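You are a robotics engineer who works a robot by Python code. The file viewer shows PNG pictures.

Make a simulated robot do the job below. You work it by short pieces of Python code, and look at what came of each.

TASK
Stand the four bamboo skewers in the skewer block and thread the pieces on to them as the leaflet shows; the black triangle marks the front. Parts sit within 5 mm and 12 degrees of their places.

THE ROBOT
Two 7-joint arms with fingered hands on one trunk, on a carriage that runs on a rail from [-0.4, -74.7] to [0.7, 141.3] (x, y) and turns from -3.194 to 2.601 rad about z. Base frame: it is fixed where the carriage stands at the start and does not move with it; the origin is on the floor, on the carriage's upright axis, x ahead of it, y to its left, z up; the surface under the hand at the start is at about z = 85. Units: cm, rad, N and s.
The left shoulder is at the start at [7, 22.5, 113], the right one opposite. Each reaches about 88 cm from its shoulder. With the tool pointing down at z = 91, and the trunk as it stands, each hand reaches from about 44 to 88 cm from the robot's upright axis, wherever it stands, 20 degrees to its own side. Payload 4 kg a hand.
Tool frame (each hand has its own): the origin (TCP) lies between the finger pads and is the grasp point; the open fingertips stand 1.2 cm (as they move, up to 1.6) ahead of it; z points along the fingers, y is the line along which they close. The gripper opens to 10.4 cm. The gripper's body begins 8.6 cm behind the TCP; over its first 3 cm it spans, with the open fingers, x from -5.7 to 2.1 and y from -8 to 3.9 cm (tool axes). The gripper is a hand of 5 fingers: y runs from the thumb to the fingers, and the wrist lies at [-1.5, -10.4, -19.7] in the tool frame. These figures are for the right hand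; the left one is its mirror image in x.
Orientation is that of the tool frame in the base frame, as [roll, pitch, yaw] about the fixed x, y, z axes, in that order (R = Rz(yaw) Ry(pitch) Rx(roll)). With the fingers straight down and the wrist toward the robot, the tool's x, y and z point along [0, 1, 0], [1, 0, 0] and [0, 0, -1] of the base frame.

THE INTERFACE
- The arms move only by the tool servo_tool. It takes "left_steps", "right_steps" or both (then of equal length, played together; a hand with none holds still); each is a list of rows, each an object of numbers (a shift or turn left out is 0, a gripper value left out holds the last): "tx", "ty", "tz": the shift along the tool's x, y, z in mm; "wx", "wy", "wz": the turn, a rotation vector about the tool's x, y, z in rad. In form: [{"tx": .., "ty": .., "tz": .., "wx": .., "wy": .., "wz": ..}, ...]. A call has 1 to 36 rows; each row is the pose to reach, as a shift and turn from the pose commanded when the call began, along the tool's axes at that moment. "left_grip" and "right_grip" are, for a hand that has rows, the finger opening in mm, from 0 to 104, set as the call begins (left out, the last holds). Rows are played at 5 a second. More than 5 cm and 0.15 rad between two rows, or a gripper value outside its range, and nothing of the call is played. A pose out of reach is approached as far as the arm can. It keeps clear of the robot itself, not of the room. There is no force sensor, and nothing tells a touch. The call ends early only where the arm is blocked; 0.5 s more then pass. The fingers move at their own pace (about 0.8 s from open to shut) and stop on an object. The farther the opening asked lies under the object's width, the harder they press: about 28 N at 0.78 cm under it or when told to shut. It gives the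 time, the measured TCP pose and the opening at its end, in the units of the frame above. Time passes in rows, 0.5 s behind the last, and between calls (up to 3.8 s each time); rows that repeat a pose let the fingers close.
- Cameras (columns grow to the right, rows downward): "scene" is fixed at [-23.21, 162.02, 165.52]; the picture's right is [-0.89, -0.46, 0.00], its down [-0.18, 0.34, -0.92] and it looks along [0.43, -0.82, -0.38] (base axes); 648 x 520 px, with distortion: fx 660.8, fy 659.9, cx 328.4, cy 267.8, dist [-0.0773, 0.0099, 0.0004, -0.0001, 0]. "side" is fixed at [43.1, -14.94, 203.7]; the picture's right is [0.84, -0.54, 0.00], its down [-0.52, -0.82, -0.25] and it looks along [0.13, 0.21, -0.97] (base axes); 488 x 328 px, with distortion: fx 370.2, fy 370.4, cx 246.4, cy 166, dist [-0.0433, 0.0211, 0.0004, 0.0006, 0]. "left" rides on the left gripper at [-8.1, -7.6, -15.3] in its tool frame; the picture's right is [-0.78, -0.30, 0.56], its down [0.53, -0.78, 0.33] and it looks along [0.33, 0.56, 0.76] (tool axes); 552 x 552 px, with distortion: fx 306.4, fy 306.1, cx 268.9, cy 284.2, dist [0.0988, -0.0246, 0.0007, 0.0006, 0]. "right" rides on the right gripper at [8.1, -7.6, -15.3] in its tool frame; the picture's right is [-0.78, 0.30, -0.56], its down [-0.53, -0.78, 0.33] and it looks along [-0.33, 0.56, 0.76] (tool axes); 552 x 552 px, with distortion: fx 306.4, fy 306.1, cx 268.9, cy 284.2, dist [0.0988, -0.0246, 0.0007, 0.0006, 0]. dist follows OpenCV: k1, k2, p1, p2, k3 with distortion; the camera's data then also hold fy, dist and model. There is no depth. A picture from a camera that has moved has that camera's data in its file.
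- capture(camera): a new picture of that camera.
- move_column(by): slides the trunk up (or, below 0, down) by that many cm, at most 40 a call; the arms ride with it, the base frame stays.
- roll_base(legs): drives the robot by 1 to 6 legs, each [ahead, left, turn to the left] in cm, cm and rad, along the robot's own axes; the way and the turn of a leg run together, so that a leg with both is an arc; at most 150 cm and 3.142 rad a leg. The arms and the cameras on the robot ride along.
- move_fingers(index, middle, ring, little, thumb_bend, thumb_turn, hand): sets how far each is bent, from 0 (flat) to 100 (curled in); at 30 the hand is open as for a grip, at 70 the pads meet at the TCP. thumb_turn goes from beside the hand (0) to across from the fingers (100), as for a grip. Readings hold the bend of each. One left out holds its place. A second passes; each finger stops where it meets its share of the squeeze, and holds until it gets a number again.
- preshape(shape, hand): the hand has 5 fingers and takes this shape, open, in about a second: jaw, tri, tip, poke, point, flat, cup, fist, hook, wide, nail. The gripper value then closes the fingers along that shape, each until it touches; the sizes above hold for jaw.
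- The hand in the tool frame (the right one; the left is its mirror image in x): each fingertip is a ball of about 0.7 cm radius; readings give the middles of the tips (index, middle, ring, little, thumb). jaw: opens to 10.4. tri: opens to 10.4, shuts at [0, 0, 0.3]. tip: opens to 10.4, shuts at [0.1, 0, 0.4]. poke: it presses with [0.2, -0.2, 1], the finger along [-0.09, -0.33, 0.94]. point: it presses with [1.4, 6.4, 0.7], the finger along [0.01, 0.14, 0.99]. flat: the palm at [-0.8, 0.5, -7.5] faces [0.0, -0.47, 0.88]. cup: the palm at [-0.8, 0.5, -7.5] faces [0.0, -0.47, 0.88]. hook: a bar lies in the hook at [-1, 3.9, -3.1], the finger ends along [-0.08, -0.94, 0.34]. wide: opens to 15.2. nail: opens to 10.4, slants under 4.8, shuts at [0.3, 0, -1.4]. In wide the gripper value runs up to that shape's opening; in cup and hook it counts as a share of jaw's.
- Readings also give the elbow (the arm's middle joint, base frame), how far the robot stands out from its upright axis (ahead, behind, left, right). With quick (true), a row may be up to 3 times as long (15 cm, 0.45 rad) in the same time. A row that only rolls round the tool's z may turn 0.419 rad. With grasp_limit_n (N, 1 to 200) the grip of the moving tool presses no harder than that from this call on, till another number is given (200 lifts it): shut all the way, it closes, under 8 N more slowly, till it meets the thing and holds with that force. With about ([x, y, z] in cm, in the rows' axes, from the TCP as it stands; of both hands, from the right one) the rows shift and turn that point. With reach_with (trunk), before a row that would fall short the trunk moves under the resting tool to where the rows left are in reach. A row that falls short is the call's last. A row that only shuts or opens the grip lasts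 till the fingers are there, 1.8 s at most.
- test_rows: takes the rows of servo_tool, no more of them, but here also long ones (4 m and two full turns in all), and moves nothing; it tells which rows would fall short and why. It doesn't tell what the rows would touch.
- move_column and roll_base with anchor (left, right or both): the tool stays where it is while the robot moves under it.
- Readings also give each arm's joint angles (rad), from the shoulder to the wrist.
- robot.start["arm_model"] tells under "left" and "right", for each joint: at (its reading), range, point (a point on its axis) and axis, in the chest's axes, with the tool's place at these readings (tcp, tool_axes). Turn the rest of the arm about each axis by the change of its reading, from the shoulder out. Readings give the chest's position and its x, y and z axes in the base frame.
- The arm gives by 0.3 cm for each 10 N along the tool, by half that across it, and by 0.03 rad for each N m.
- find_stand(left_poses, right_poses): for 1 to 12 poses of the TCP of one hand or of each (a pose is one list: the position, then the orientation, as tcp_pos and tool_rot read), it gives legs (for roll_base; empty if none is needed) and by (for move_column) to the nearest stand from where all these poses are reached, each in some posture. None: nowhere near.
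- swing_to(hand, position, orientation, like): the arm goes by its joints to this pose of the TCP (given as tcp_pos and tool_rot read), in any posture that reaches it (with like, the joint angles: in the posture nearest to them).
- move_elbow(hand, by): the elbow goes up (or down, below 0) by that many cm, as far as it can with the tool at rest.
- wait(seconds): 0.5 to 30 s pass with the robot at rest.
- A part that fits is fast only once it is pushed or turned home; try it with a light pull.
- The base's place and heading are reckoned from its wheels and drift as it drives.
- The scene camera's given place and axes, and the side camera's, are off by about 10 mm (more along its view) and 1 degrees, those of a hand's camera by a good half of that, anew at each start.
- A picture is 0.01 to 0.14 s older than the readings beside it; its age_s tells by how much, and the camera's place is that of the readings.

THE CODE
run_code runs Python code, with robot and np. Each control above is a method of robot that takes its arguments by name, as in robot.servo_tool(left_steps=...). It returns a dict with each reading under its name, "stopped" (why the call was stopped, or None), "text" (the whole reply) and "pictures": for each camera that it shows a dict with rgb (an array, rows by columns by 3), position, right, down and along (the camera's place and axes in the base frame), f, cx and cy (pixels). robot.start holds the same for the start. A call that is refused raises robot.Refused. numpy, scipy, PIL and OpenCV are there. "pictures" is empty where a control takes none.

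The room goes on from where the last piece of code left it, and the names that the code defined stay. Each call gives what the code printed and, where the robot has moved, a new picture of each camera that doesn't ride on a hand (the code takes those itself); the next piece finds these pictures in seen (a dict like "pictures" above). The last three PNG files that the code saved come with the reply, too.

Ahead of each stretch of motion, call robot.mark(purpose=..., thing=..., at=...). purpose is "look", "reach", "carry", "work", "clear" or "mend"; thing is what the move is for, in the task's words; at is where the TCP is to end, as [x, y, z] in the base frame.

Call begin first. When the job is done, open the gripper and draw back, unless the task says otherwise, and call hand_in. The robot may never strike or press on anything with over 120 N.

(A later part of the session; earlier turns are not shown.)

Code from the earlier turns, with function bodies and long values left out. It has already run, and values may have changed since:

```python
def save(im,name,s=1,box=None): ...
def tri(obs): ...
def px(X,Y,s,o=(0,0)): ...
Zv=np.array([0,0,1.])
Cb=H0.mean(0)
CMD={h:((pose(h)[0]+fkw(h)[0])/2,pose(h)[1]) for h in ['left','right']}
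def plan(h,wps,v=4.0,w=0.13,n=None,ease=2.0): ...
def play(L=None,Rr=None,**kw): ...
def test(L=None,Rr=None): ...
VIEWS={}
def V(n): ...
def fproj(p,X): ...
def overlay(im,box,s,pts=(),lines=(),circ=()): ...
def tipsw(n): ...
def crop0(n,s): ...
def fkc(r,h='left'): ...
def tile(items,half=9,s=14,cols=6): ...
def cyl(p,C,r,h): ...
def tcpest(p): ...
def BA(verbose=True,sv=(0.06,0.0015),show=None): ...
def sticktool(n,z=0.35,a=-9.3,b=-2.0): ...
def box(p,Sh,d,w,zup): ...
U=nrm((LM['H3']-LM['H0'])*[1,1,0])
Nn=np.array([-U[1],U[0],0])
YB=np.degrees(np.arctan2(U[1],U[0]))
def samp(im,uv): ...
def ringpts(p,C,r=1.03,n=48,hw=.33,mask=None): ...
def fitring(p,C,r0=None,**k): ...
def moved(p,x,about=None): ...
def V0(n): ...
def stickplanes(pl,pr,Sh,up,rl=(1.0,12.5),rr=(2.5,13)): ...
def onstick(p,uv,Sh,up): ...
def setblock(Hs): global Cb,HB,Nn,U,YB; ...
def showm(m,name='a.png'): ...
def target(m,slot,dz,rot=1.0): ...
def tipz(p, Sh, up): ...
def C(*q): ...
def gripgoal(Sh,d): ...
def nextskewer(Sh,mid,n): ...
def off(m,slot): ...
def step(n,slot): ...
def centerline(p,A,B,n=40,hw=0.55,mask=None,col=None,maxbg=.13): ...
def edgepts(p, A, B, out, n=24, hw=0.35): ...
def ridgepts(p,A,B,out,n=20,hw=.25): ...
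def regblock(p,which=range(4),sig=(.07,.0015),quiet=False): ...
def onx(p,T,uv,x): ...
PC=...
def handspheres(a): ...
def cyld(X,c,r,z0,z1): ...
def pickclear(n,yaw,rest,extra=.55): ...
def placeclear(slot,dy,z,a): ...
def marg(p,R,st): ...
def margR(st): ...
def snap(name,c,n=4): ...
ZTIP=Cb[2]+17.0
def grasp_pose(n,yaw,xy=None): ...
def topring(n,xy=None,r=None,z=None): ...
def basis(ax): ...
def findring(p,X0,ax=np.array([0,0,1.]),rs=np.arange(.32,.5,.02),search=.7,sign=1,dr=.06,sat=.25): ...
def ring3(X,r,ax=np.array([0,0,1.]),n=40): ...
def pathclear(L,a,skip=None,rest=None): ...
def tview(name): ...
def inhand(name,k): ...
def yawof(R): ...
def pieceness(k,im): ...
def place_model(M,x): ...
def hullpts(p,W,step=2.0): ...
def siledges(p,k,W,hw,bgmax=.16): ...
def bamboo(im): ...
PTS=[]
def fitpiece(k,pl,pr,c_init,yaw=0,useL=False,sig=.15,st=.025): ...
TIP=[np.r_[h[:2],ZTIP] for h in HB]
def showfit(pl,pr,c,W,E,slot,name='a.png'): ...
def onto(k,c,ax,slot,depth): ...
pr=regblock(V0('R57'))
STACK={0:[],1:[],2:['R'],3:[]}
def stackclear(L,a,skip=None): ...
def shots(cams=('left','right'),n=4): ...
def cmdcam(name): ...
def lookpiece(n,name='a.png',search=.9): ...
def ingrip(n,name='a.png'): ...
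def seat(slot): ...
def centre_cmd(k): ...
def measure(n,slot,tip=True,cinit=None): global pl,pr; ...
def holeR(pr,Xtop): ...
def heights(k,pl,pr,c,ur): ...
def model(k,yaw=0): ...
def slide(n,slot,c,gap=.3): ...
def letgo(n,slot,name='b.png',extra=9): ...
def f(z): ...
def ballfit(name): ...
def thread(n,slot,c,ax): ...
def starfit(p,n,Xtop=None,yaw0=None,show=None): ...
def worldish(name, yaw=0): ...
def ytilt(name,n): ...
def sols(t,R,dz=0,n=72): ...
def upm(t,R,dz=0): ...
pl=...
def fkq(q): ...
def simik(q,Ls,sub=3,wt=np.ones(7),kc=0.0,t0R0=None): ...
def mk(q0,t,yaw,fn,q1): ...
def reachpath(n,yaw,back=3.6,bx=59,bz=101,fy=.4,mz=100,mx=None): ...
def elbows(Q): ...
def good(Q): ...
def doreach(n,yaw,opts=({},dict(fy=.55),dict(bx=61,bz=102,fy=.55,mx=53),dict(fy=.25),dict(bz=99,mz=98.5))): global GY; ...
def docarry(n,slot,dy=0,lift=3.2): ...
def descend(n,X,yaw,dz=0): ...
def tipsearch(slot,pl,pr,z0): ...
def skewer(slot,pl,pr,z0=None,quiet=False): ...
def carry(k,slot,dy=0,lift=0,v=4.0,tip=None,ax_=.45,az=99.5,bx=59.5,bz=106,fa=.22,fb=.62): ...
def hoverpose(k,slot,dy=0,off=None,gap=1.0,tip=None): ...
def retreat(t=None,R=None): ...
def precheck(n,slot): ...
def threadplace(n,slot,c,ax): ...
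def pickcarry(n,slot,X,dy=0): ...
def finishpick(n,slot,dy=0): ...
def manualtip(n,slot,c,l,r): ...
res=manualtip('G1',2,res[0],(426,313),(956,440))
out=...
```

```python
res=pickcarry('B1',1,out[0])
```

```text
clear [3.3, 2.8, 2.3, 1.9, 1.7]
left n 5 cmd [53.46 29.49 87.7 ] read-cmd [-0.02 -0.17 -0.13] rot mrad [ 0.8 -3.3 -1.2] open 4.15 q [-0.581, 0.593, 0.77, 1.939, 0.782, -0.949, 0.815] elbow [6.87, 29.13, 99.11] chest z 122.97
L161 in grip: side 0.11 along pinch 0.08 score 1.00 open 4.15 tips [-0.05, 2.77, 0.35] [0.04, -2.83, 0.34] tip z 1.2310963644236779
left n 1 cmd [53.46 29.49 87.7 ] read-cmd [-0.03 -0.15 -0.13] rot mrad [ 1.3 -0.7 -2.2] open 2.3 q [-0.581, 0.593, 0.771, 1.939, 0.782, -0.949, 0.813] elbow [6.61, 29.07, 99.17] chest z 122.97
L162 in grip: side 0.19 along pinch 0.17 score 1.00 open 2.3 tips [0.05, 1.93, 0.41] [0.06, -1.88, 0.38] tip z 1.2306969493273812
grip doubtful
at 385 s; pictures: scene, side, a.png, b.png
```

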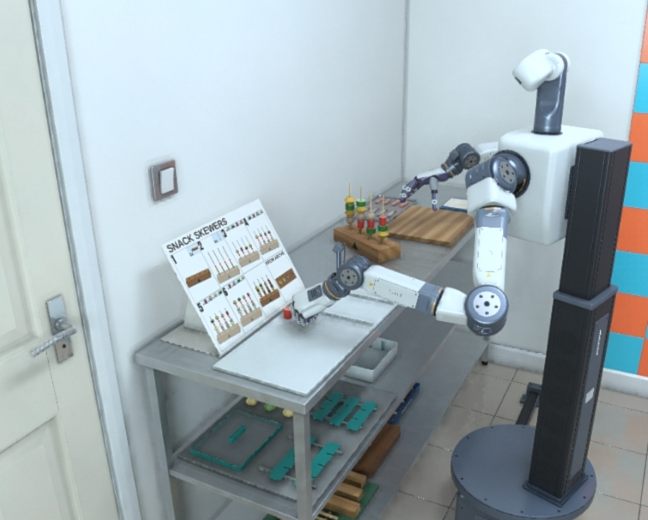

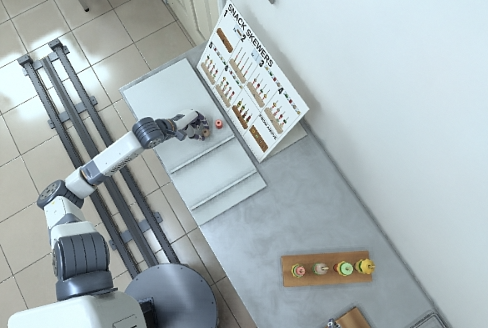

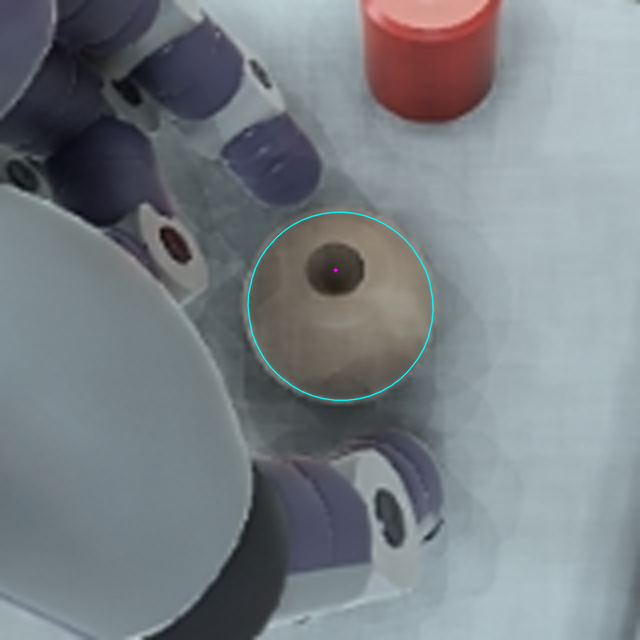

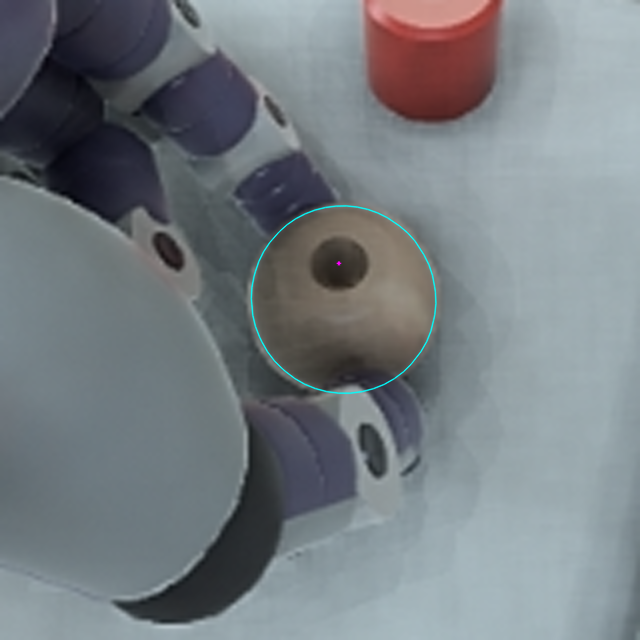

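```python
res=finishpick('B1',1)
```

```text
{'az': 97, 'bz': 101, 'fa': 0.12, 'fb': 0.45} 19 clear [2.1, 2.6, 4.4, 6.2, 8.9] 3.4 piece [2.8, 2.8, 4.1, 6.0, 8.5, 9.0, 9.0] q [ 0.97  0.53 -0.59  1.71  1.07 -1.4   0.73] maxq2 1.13 elbow z 103.0
left n 19 cmd [ 61.22 -23.64 109.36] read-cmd [-0.1  -0.13  0.36] rot mrad [-10.1  -2.9  -1.5] open 2.26 q [0.974, 0.536, -0.588, 1.714, 1.073, -1.388, 0.738] elbow [42.88, 13.4, 107.36] chest z 122.97
L163 in grip: side 0.22 along 0.15 score 0.96 open 2.26 reg [ 0.13 -0.1  -0.01] [ 0.07 -0.04 -0.01]
 tip 1 [ 59.9  -25.97 106.78] off U,N [0.01 0.61] vs search [-0.03  0.02] [(40, 0.06, -0.0), (40, 0.02, -0.01)]
 piece [ 61.03 -24.23 109.24] lean U,N deg [ 3.5 -0. ] edges [46] grow [0.53 0.3 ] rms px 0.36 hole 0.96 [-0.   1.5]
  vs cmd [-0.04 -0.41  0.21]
at 390 s; pictures: scene, side, a.png
```

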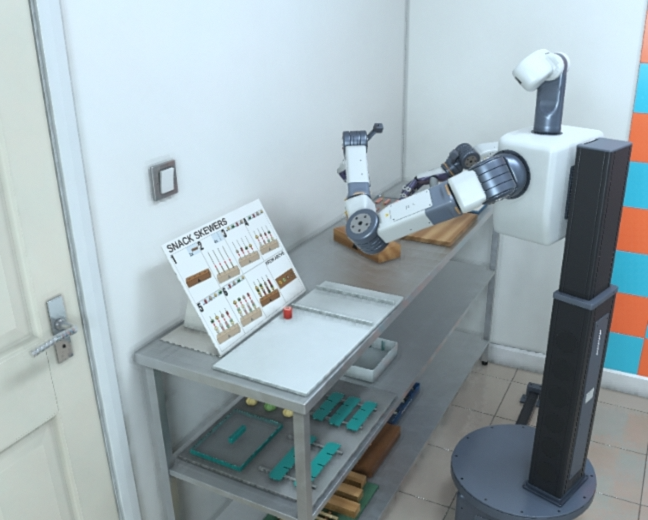

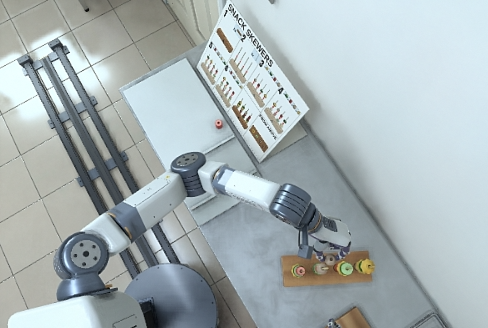

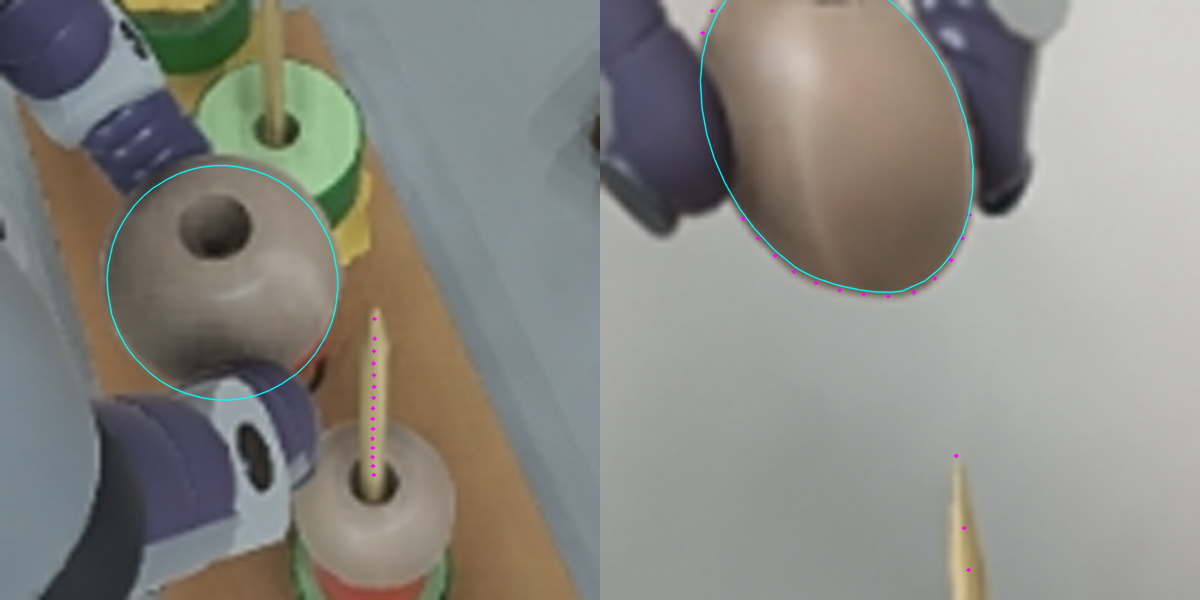

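```python
if threadplace('B1',1,res[0],Zv): out=doreach('R1',12)
```

```text
retreat [0.4, 1.3, 2.7, 4.0, 4.6] [1.6, 2.5, 4.0, 5.1, 5.6] True
left n 10 cmd [ 60.1  -25.38 105.35] read-cmd [-0.13 -0.11  0.12] rot mrad [-2.7  2.1 -0.2] open 2.26 q [0.902, 0.515, -0.628, 1.735, 1.005, -1.33, 0.756] elbow [41.95, 12.7, 105.62] chest z 122.97
L164 in grip: side 0.19 along 0.19 score 0.99 open 2.26 reg [-0.03 -0.07  0.01] [ 0.07 -0.04 -0.01]
 piece [ 59.81 -25.96 105.2 ] lean U,N deg [-1.3  0.7] edges [38] grow [0.36 0.3 ] rms px 0.22 hole 1.0 [ 0.  -0.4]
  vs cmd [-0.12 -0.39  0.17]
  shift [-0.09  0.02 -0.03] to tip 0.09
slide clear 1.6 [0.8] [np.float64(2.0), np.float64(1.6), np.float64(1.9)]
left n 4 cmd [ 59.88 -25.92 100.58] read-cmd [-0.08 -0.22  0.27] rot mrad [-3.6  0.4 -0.1] open 2.24 q [0.819, 0.506, -0.653, 1.717, 0.953, -1.241, 0.73] elbow [40.42, 13.36, 103.55] chest z 122.97
left n 6 cmd [ 62.11 -19.89 102.58] read-cmd [-0.08 -0.02  0.28] rot mrad [-3.6  0.4 -0.1] open 3.52 q [0.815, 0.625, -0.564, 1.716, 1.093, -1.265, 0.625] elbow [39.81, 17.02, 104.91] chest z 122.97
{'fy': 0.25} 18 reach clear 6.5 [4.9, 3.4, 2.4, 1.9] pickclear 2.15 q [-0.44  0.88  0.74  1.55  1.38 -1.03  0.15] elbow z 105.0 step 0.23
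left n 18 cmd [58.61 31.27 90.91] read-cmd [ 0.15 -0.26 -0.03] rot mrad [-6.2 -1.8  1.1] open 3.52 q [-0.436, 0.874, 0.74, 1.56, 1.381, -1.026, 0.154] elbow [14.54, 33.65, 103.57] chest z 122.94
L167 R1 read [0.07 0.  ] cmd [-0.03  0.24] score 0.98
  others []
at 400 s; pictures: scene, side, b.png, a.png
```

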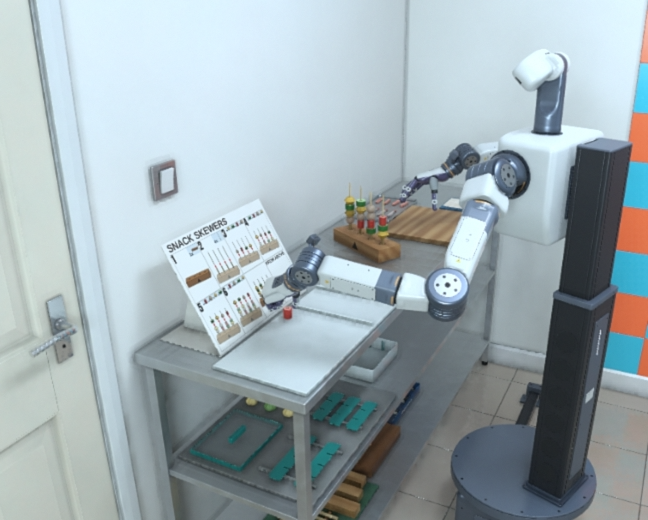

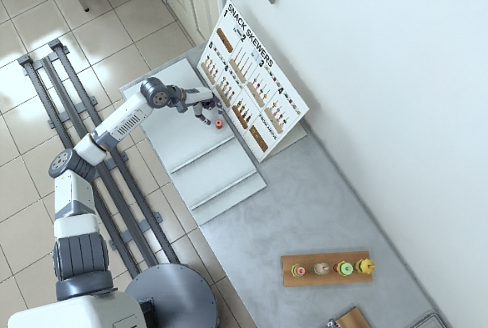

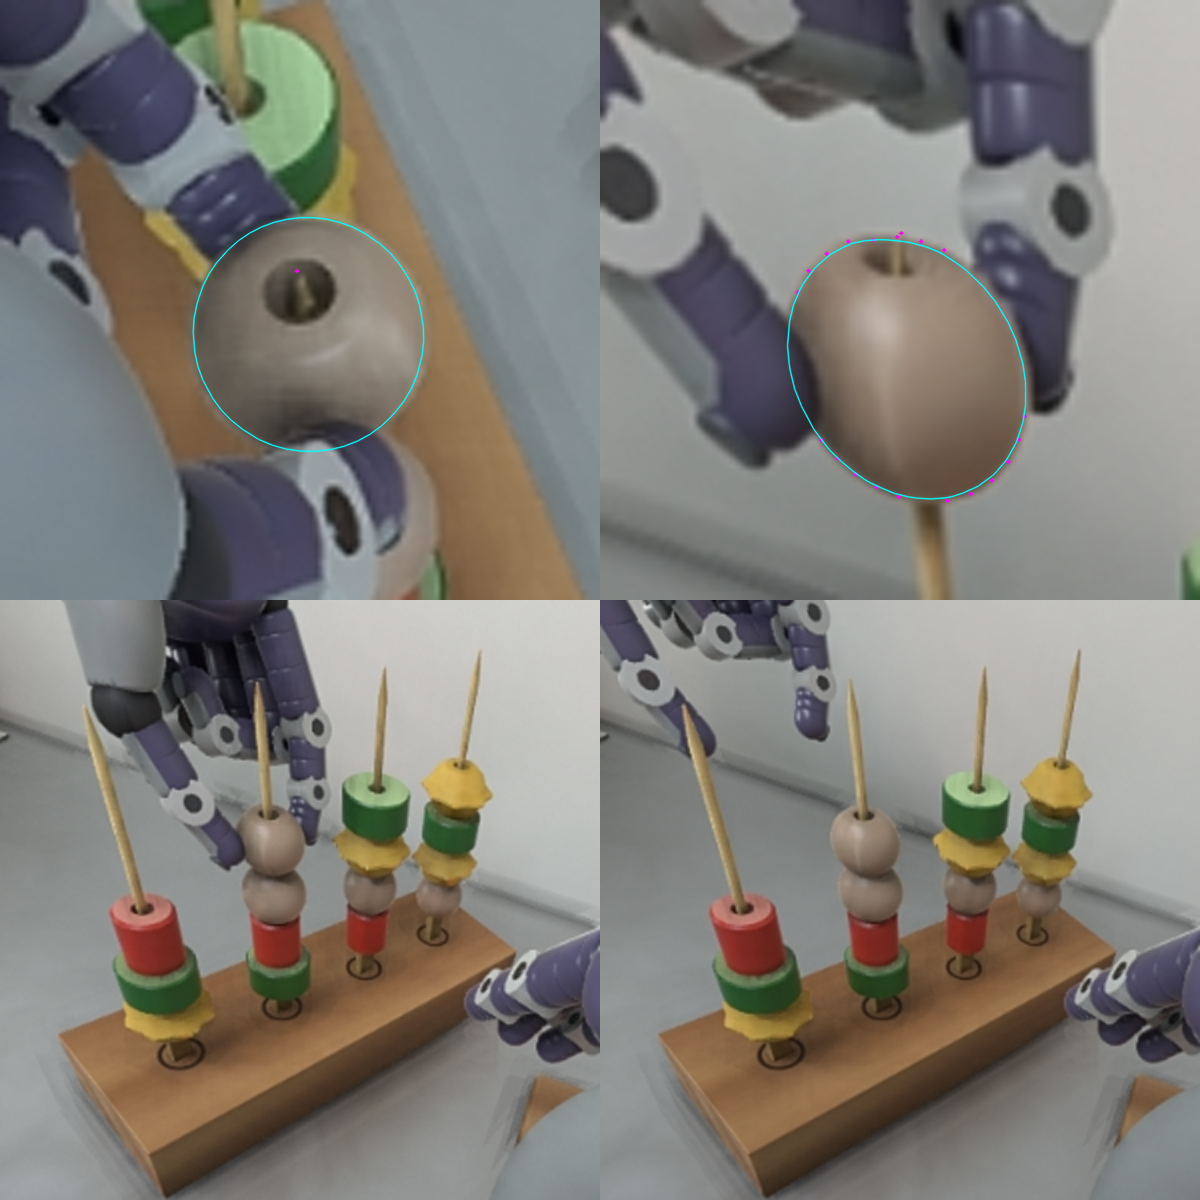

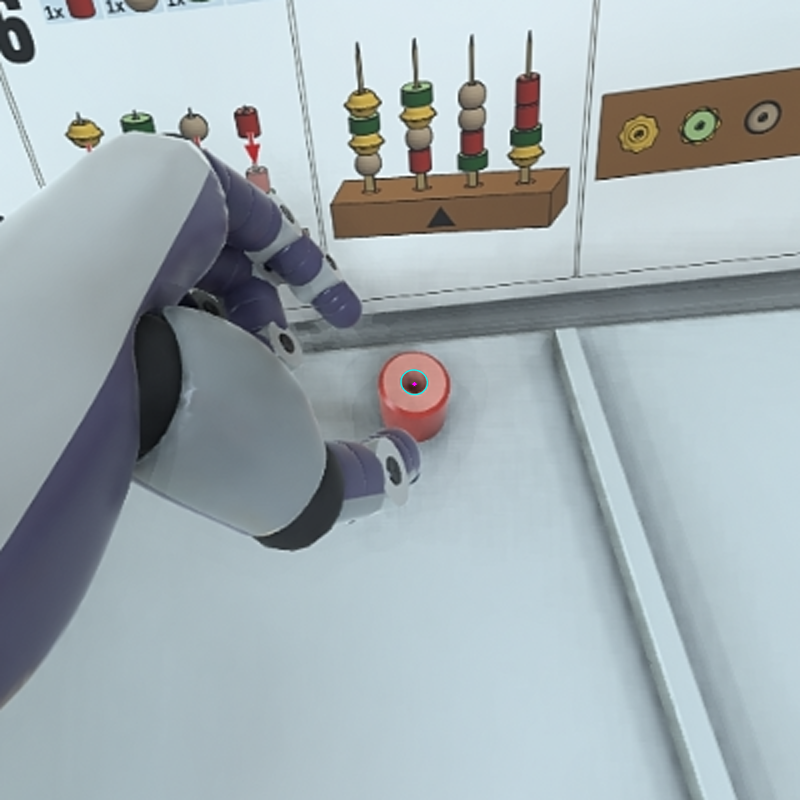

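```python
res=pickcarry('R1',0,out[0])
```

```text
clear [3.8, 3.4, 2.8, 2.3, 2.1]
left n 5 cmd [58.95 29.67 87.81] read-cmd [ 0.26 -0.32 -0.09] rot mrad [-6.2 -1.8  1.1] open 3.52 q [-0.401, 0.838, 0.654, 1.55, 1.34, -0.965, 0.148] elbow [14.84, 32.86, 102.43] chest z 122.94
L168 in grip: side -0.12 along pinch 0.01 score 0.99 open 3.52 tips [0.01, 2.46, 0.31] [-0.02, -2.64, 0.31] tip z 1.3824398039724457
left n 1 cmd [58.95 29.67 87.81] read-cmd [ 0.25 -0.3  -0.08] rot mrad [-5.2 -1.6  1.1] open 1.9 q [-0.401, 0.84, 0.656, 1.55, 1.34, -0.965, 0.148] elbow [14.84, 32.86, 102.43] chest z 122.94
L169 in grip: side -0.14 along pinch 0.04 score 1.00 open 1.9 tips [-0.02, 1.69, 0.44] [0.05, -1.74, 0.24] tip z 1.3921960667527316
{'az': 97, 'bz': 101, 'fa': 0.12, 'fb': 0.45} 18 clear [3.3, 4.4, 5.7, 6.7, 7.3] 3.1 piece [9.0, 9.0, 9.0, 9.0, 9.0, 9.0, 9.0] q [ 0.9   0.65 -0.57  1.95  1.11 -1.42  0.86] maxq2 1.19 elbow z 103.0
left n 18 cmd [ 55.73 -21.07 109.53] read-cmd [-0.29 -0.19  0.16] rot mrad [-3.2 -2.8 -0.6] open 2.0 q [0.902, 0.656, -0.579, 1.96, 1.105, -1.412, 0.878] elbow [41.32, 17.34, 107.33] chest z 123.03
L170 in grip: side -0.14 along 0.07 score 0.99 open 2.0 reg [-0.02 -0.01  0.  ] [ 0.08 -0.04 -0.02]
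 tip 0 [ 54.3  -23.54 106.78] off U,N [-0.04  0.02] vs search [-0.   -0.03] [(40, 0.07, -0.01), (40, 0.03, -0.0)]
 piece [ 55.4  -21.17 109.32] lean U,N deg [ 0.8 -1.7] edges [46] grow [0.12 0.3 ] rms px 0.32 hole 0.99 [0.1 1. ]
  vs cmd [-0.17  0.09  0.14]
at 406 s; pictures: scene, side, b.png, a.png
```

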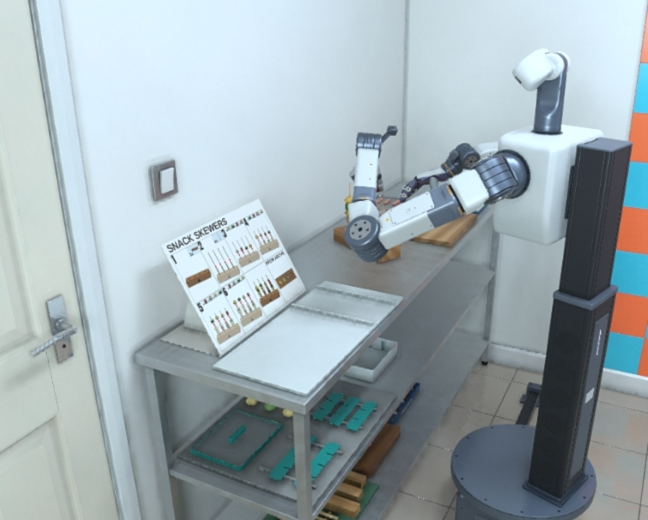

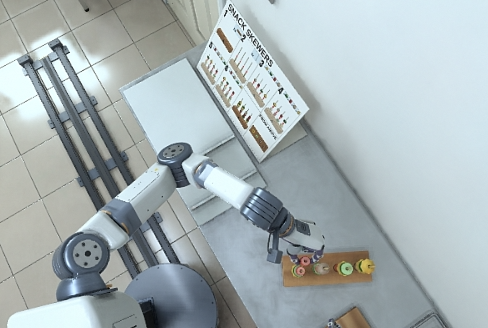

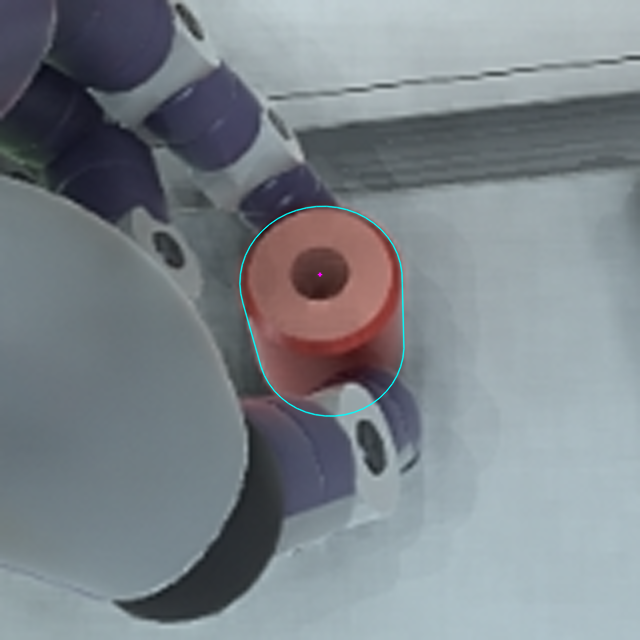

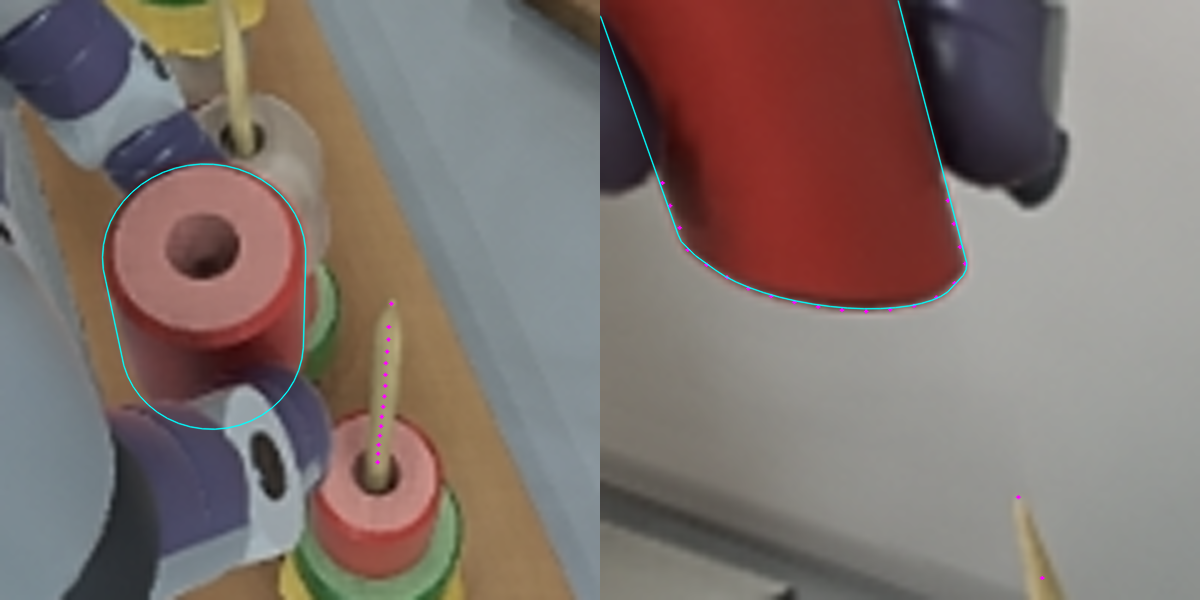

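```python
ok=threadplace('R1',0,res[0]+[.12,.03,0],res[1]);print(ok,STACK)
a,b=shots(n=8);print(a,b)
save(overlay(VIEWS[a],(150,120,552,522),3),'a.png')
```

```text
retreat [0.4, 1.4, 2.9, 4.1, 4.6] [1.4, 2.4, 3.9, 5.0, 5.5] True
left n 11 cmd [ 54.51 -23.51 105.29] read-cmd [-0.08 -0.15  0.04] rot mrad [-4.9 -1.8 -0.6] open 2.0 q [0.827, 0.614, -0.641, 1.969, 0.997, -1.342, 0.899] elbow [40.27, 16.65, 105.12] chest z 123.02
L171 in grip: side -0.15 along 0.07 score 1.00 open 2.0 reg [-0.03 -0.11  0.01] [ 0.07 -0.04 -0.01]
 piece [ 54.35 -23.72 105.  ] lean U,N deg [ 0.6 -0.8] edges [34] grow [0.01 0.3 ] rms px 0.28 hole 1.0 [-0.   0.1]
  vs cmd [ 0.   -0.02  0.06]
  shift [ 0.05 -0.14 -0.08] to tip 0.19
slide clear 1.4 [1.2] [np.float64(1.6), np.float64(2.0)]
left n 4 cmd [ 54.48 -23.37 100.96] read-cmd [ 0.09 -0.21  0.15] rot mrad [-3.2 -2.8 -0.6] open 2.0 q [0.738, 0.627, -0.66, 1.957, 0.946, -1.255, 0.864] elbow [38.49, 17.59, 103.14] chest z 123.03
left n 6 cmd [ 56.72 -17.34 102.96] read-cmd [ 0.   -0.29 -0.01] rot mrad [-5.7 -3.3 -0.5] open 3.18 q [0.719, 0.766, -0.555, 1.95, 1.115, -1.243, 0.749] elbow [37.72, 21.62, 104.99] chest z 123.02
True {0: ['Y', 'G', 'R', 'R'], 1: ['G', 'R', 'B', 'B'], 2: ['R', 'B', 'Y', 'G'], 3: ['B', 'Y', 'G', 'Y']}
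L174 R174
at 412 s; pictures: scene, side, b.png, a.png
```

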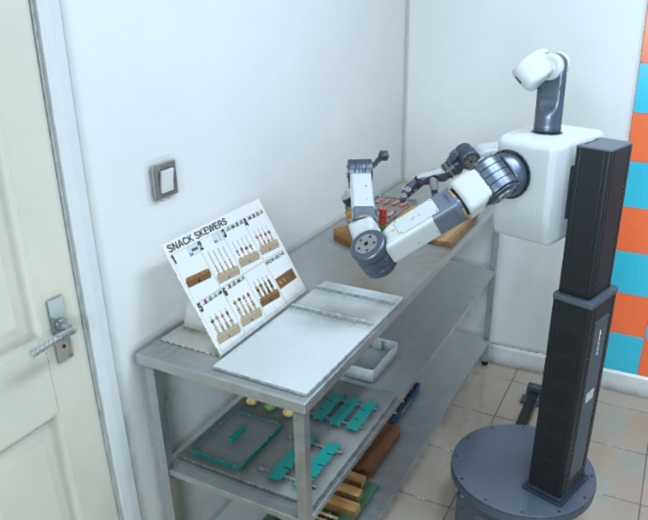

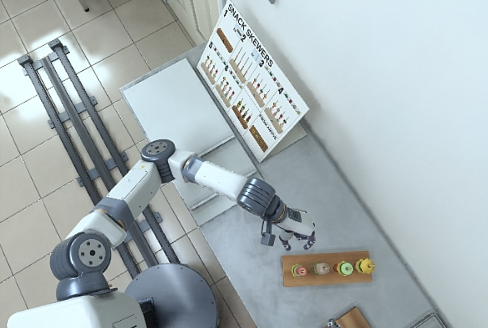

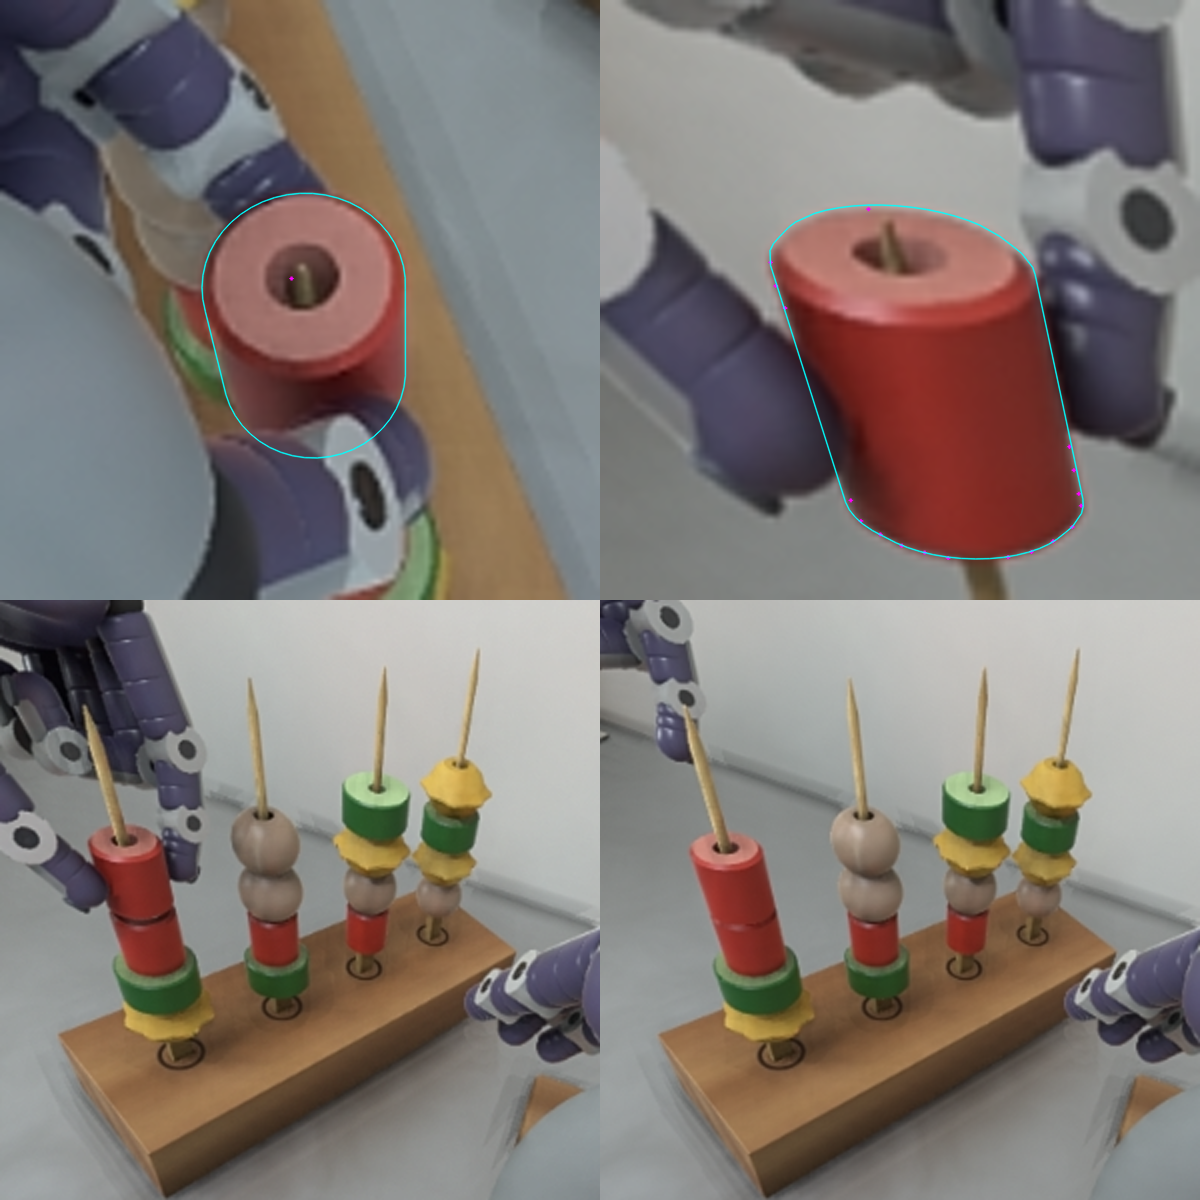

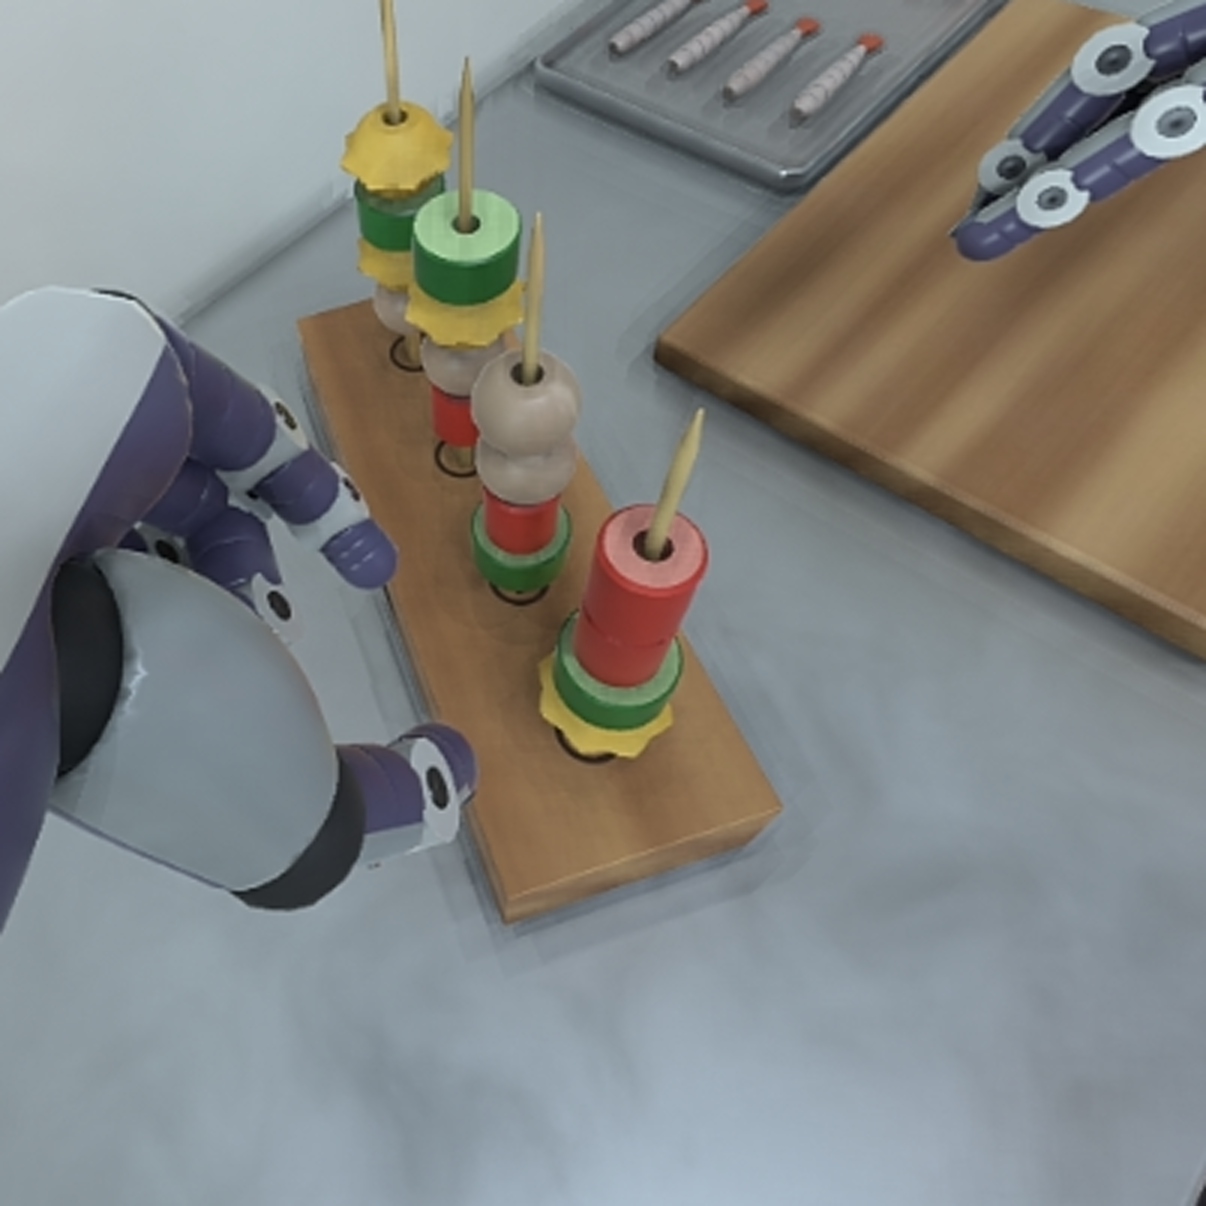

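```python
pl=regblock(V0('L174'));pr=regblock(V0('R174'))
tl=[px(700,407,3,(150,120)),px(539,211,3,(150,120)),px(466,56,3,(150,120)),None]
hl=[px(652,545,3,(150,120)),px(527,373,3,(150,120)),px(465,223,3,(150,120)),px(395,117,3,(150,120))]
hr=[px(128,248,2,(40,60)),px(262,215,2,(40,60)),px(376,189,2,(40,60)),px(462,165,2,(40,60))]
tr=[px(85,104,2,(40,60)),px(249,77,2,(40,60)),px(385,66,2,(40,60)),px(478,47,2,(40,60))]
lsl=[];lsr=[]
for i in range(4):
    T,e=tri([(pl,hl[i]),(pr,hr[i])]);d=T-HB[i];print(i,'top hole U,N',np.array([d@U,d@Nn]),'z',T[2].round(2),'expected',round(seat(i),2),e)
    if tl[i]: P,e=tri([(pl,tl[i]),(pr,tr[i])]);print('   tip',np.array([(P-HB[i])@U,(P-HB[i])@Nn]),P[2].round(2))
    z=Cb[2]+2;Sh=np.r_[HB[i][:2],Cb[2]-1.5]
    for k in STACK[i]:
        zc=z+PC[k]['h']/2;C=Sh+(T-Sh)*(zc-Sh[2])/(T[2]-Sh[2]);z+=PC[k]['h'];W=model(k,YB)+C
        for p,ls in ((pl,lsl),(pr,lsr)):
            H,uv=hullpts(p,W);ls.append(uv[np.r_[H[:,0],H[:1,0]].astype(int)])
save(overlay(pr,(70,100,310,320),5,[],lsr),'a.png');save(overlay(pl,(240,120,410,390),4,[],lsl),'b.png')
```

```text
reg {2: 29} [7, 20] [-0.04 -0.05  0.02 -0.31  0.6   0.65 -0.01] rms 0.007
 reg {0: 28, 1: 33, 2: 51, 3: 41} [] [ 0.08 -0.03 -0.   -0.51 -0.64  1.63 -0.01] rms 0.011
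0 top hole U,N [ 0.04 -0.05] z 101.82 expected 101.78 [array([-0. , -0.1]), array([-0.1,  0.1])]
   tip [-0.01 -0.03] 106.8
1 top hole U,N [-0.02  0.43] z 101.47 expected 101.38 [array([0.1, 0.3]), array([ 0.2, -0.2])]
   tip [-0.01  0.53] 106.78
2 top hole U,N [-0.03 -0.05] z 101.57 expected 101.48 [array([0.1, 0.4]), array([ 0.2, -0.3])]
   tip [ 0.02 -0.03] 106.76
3 top hole U,N [0.16 0.17] z 101.31 expected 101.28 [array([-0.1, -0.5]), array([-0.2,  0.3])]
at 412 s; pictures: a.png, b.png
```

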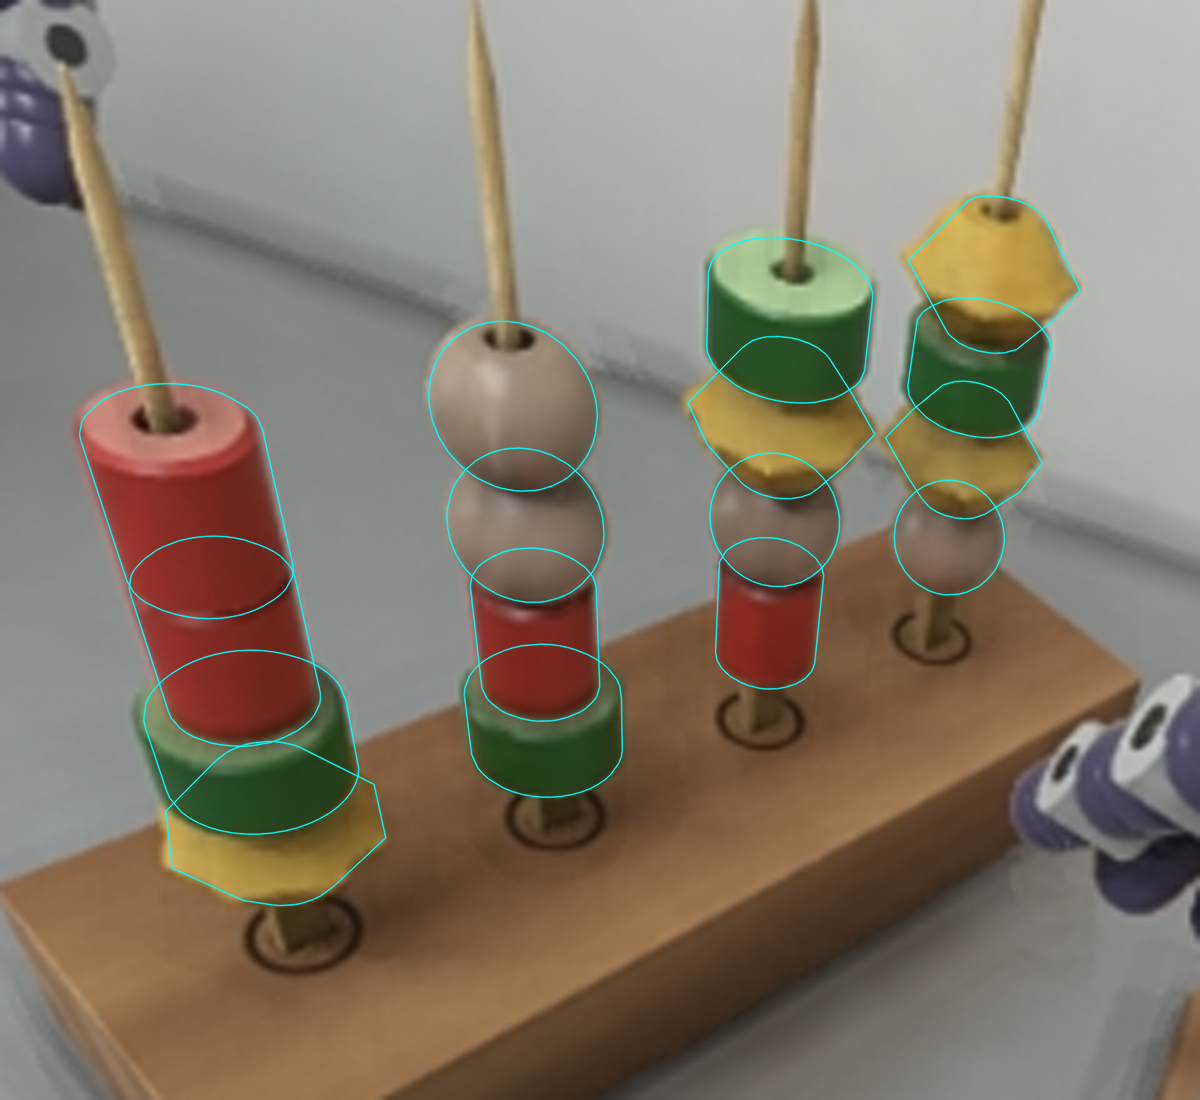

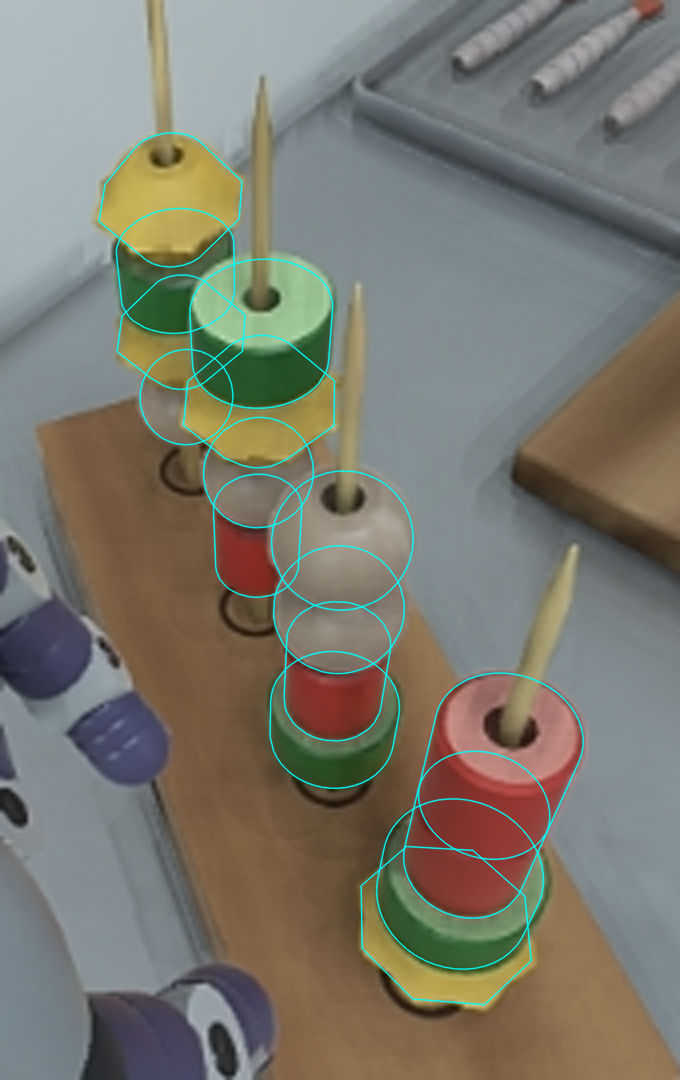

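```python
t,R=CMD['left'];te=t+[-1.5,12,2]
L=plan('left',[(te,R)],v=2.5);print(pathclear(L,5.9),stackclear(L,5.9));r=test(L)
if 'every row is in reach' in r['text']:
    robot.mark(purpose='clear',thing='skewers',at=[float(x) for x in te])
    play(L,left_grip=100,grasp_limit_n=200)
    a,b,c_,d_=shots(('left','right','scene','side'),8)
    save(VIEWS[a],'a.png',2);save(np.hstack([overlay(VIEWS['R174'],(40,60,340,360),2),overlay(VIEWS[b],(40,60,340,360),2)]),'b.png')
    save(np.hstack([overlay(VIEWS['scene'],(320,150,500,280),4),overlay(VIEWS[c_],(320,150,500,280),4)]),'c.png');print(a,b)
```

```text
[6.2, 7.9, 9.0, 9.0, 9.0, 9.0, 9.0] [5.3, 6.9, 8.7, 9.0, 9.0, 9.0, 9.0]
every row is in reach
left fingertips at the last pose, as now bent (base frame): [[57.2, -6.8, 104.7], [56.4, -2.5, 108.7], [57.0, -0.8, 108.6], [57.5, 0.4, 108.6], [53.1, -4.4, 104.8]]
left n 7 cmd [ 55.22  -5.34 104.96] read-cmd [ 0.08 -0.22  0.03] rot mrad [-5.7 -3.3 -0.5] open 9.18 q [0.473, 1.11, -0.284, 2.033, 1.442, -1.148, 0.567] elbow [31.36, 31.78, 109.97] chest z 123.02
L175 R175
at 418 s; pictures: scene, side, a.png, b.png, c.png
```

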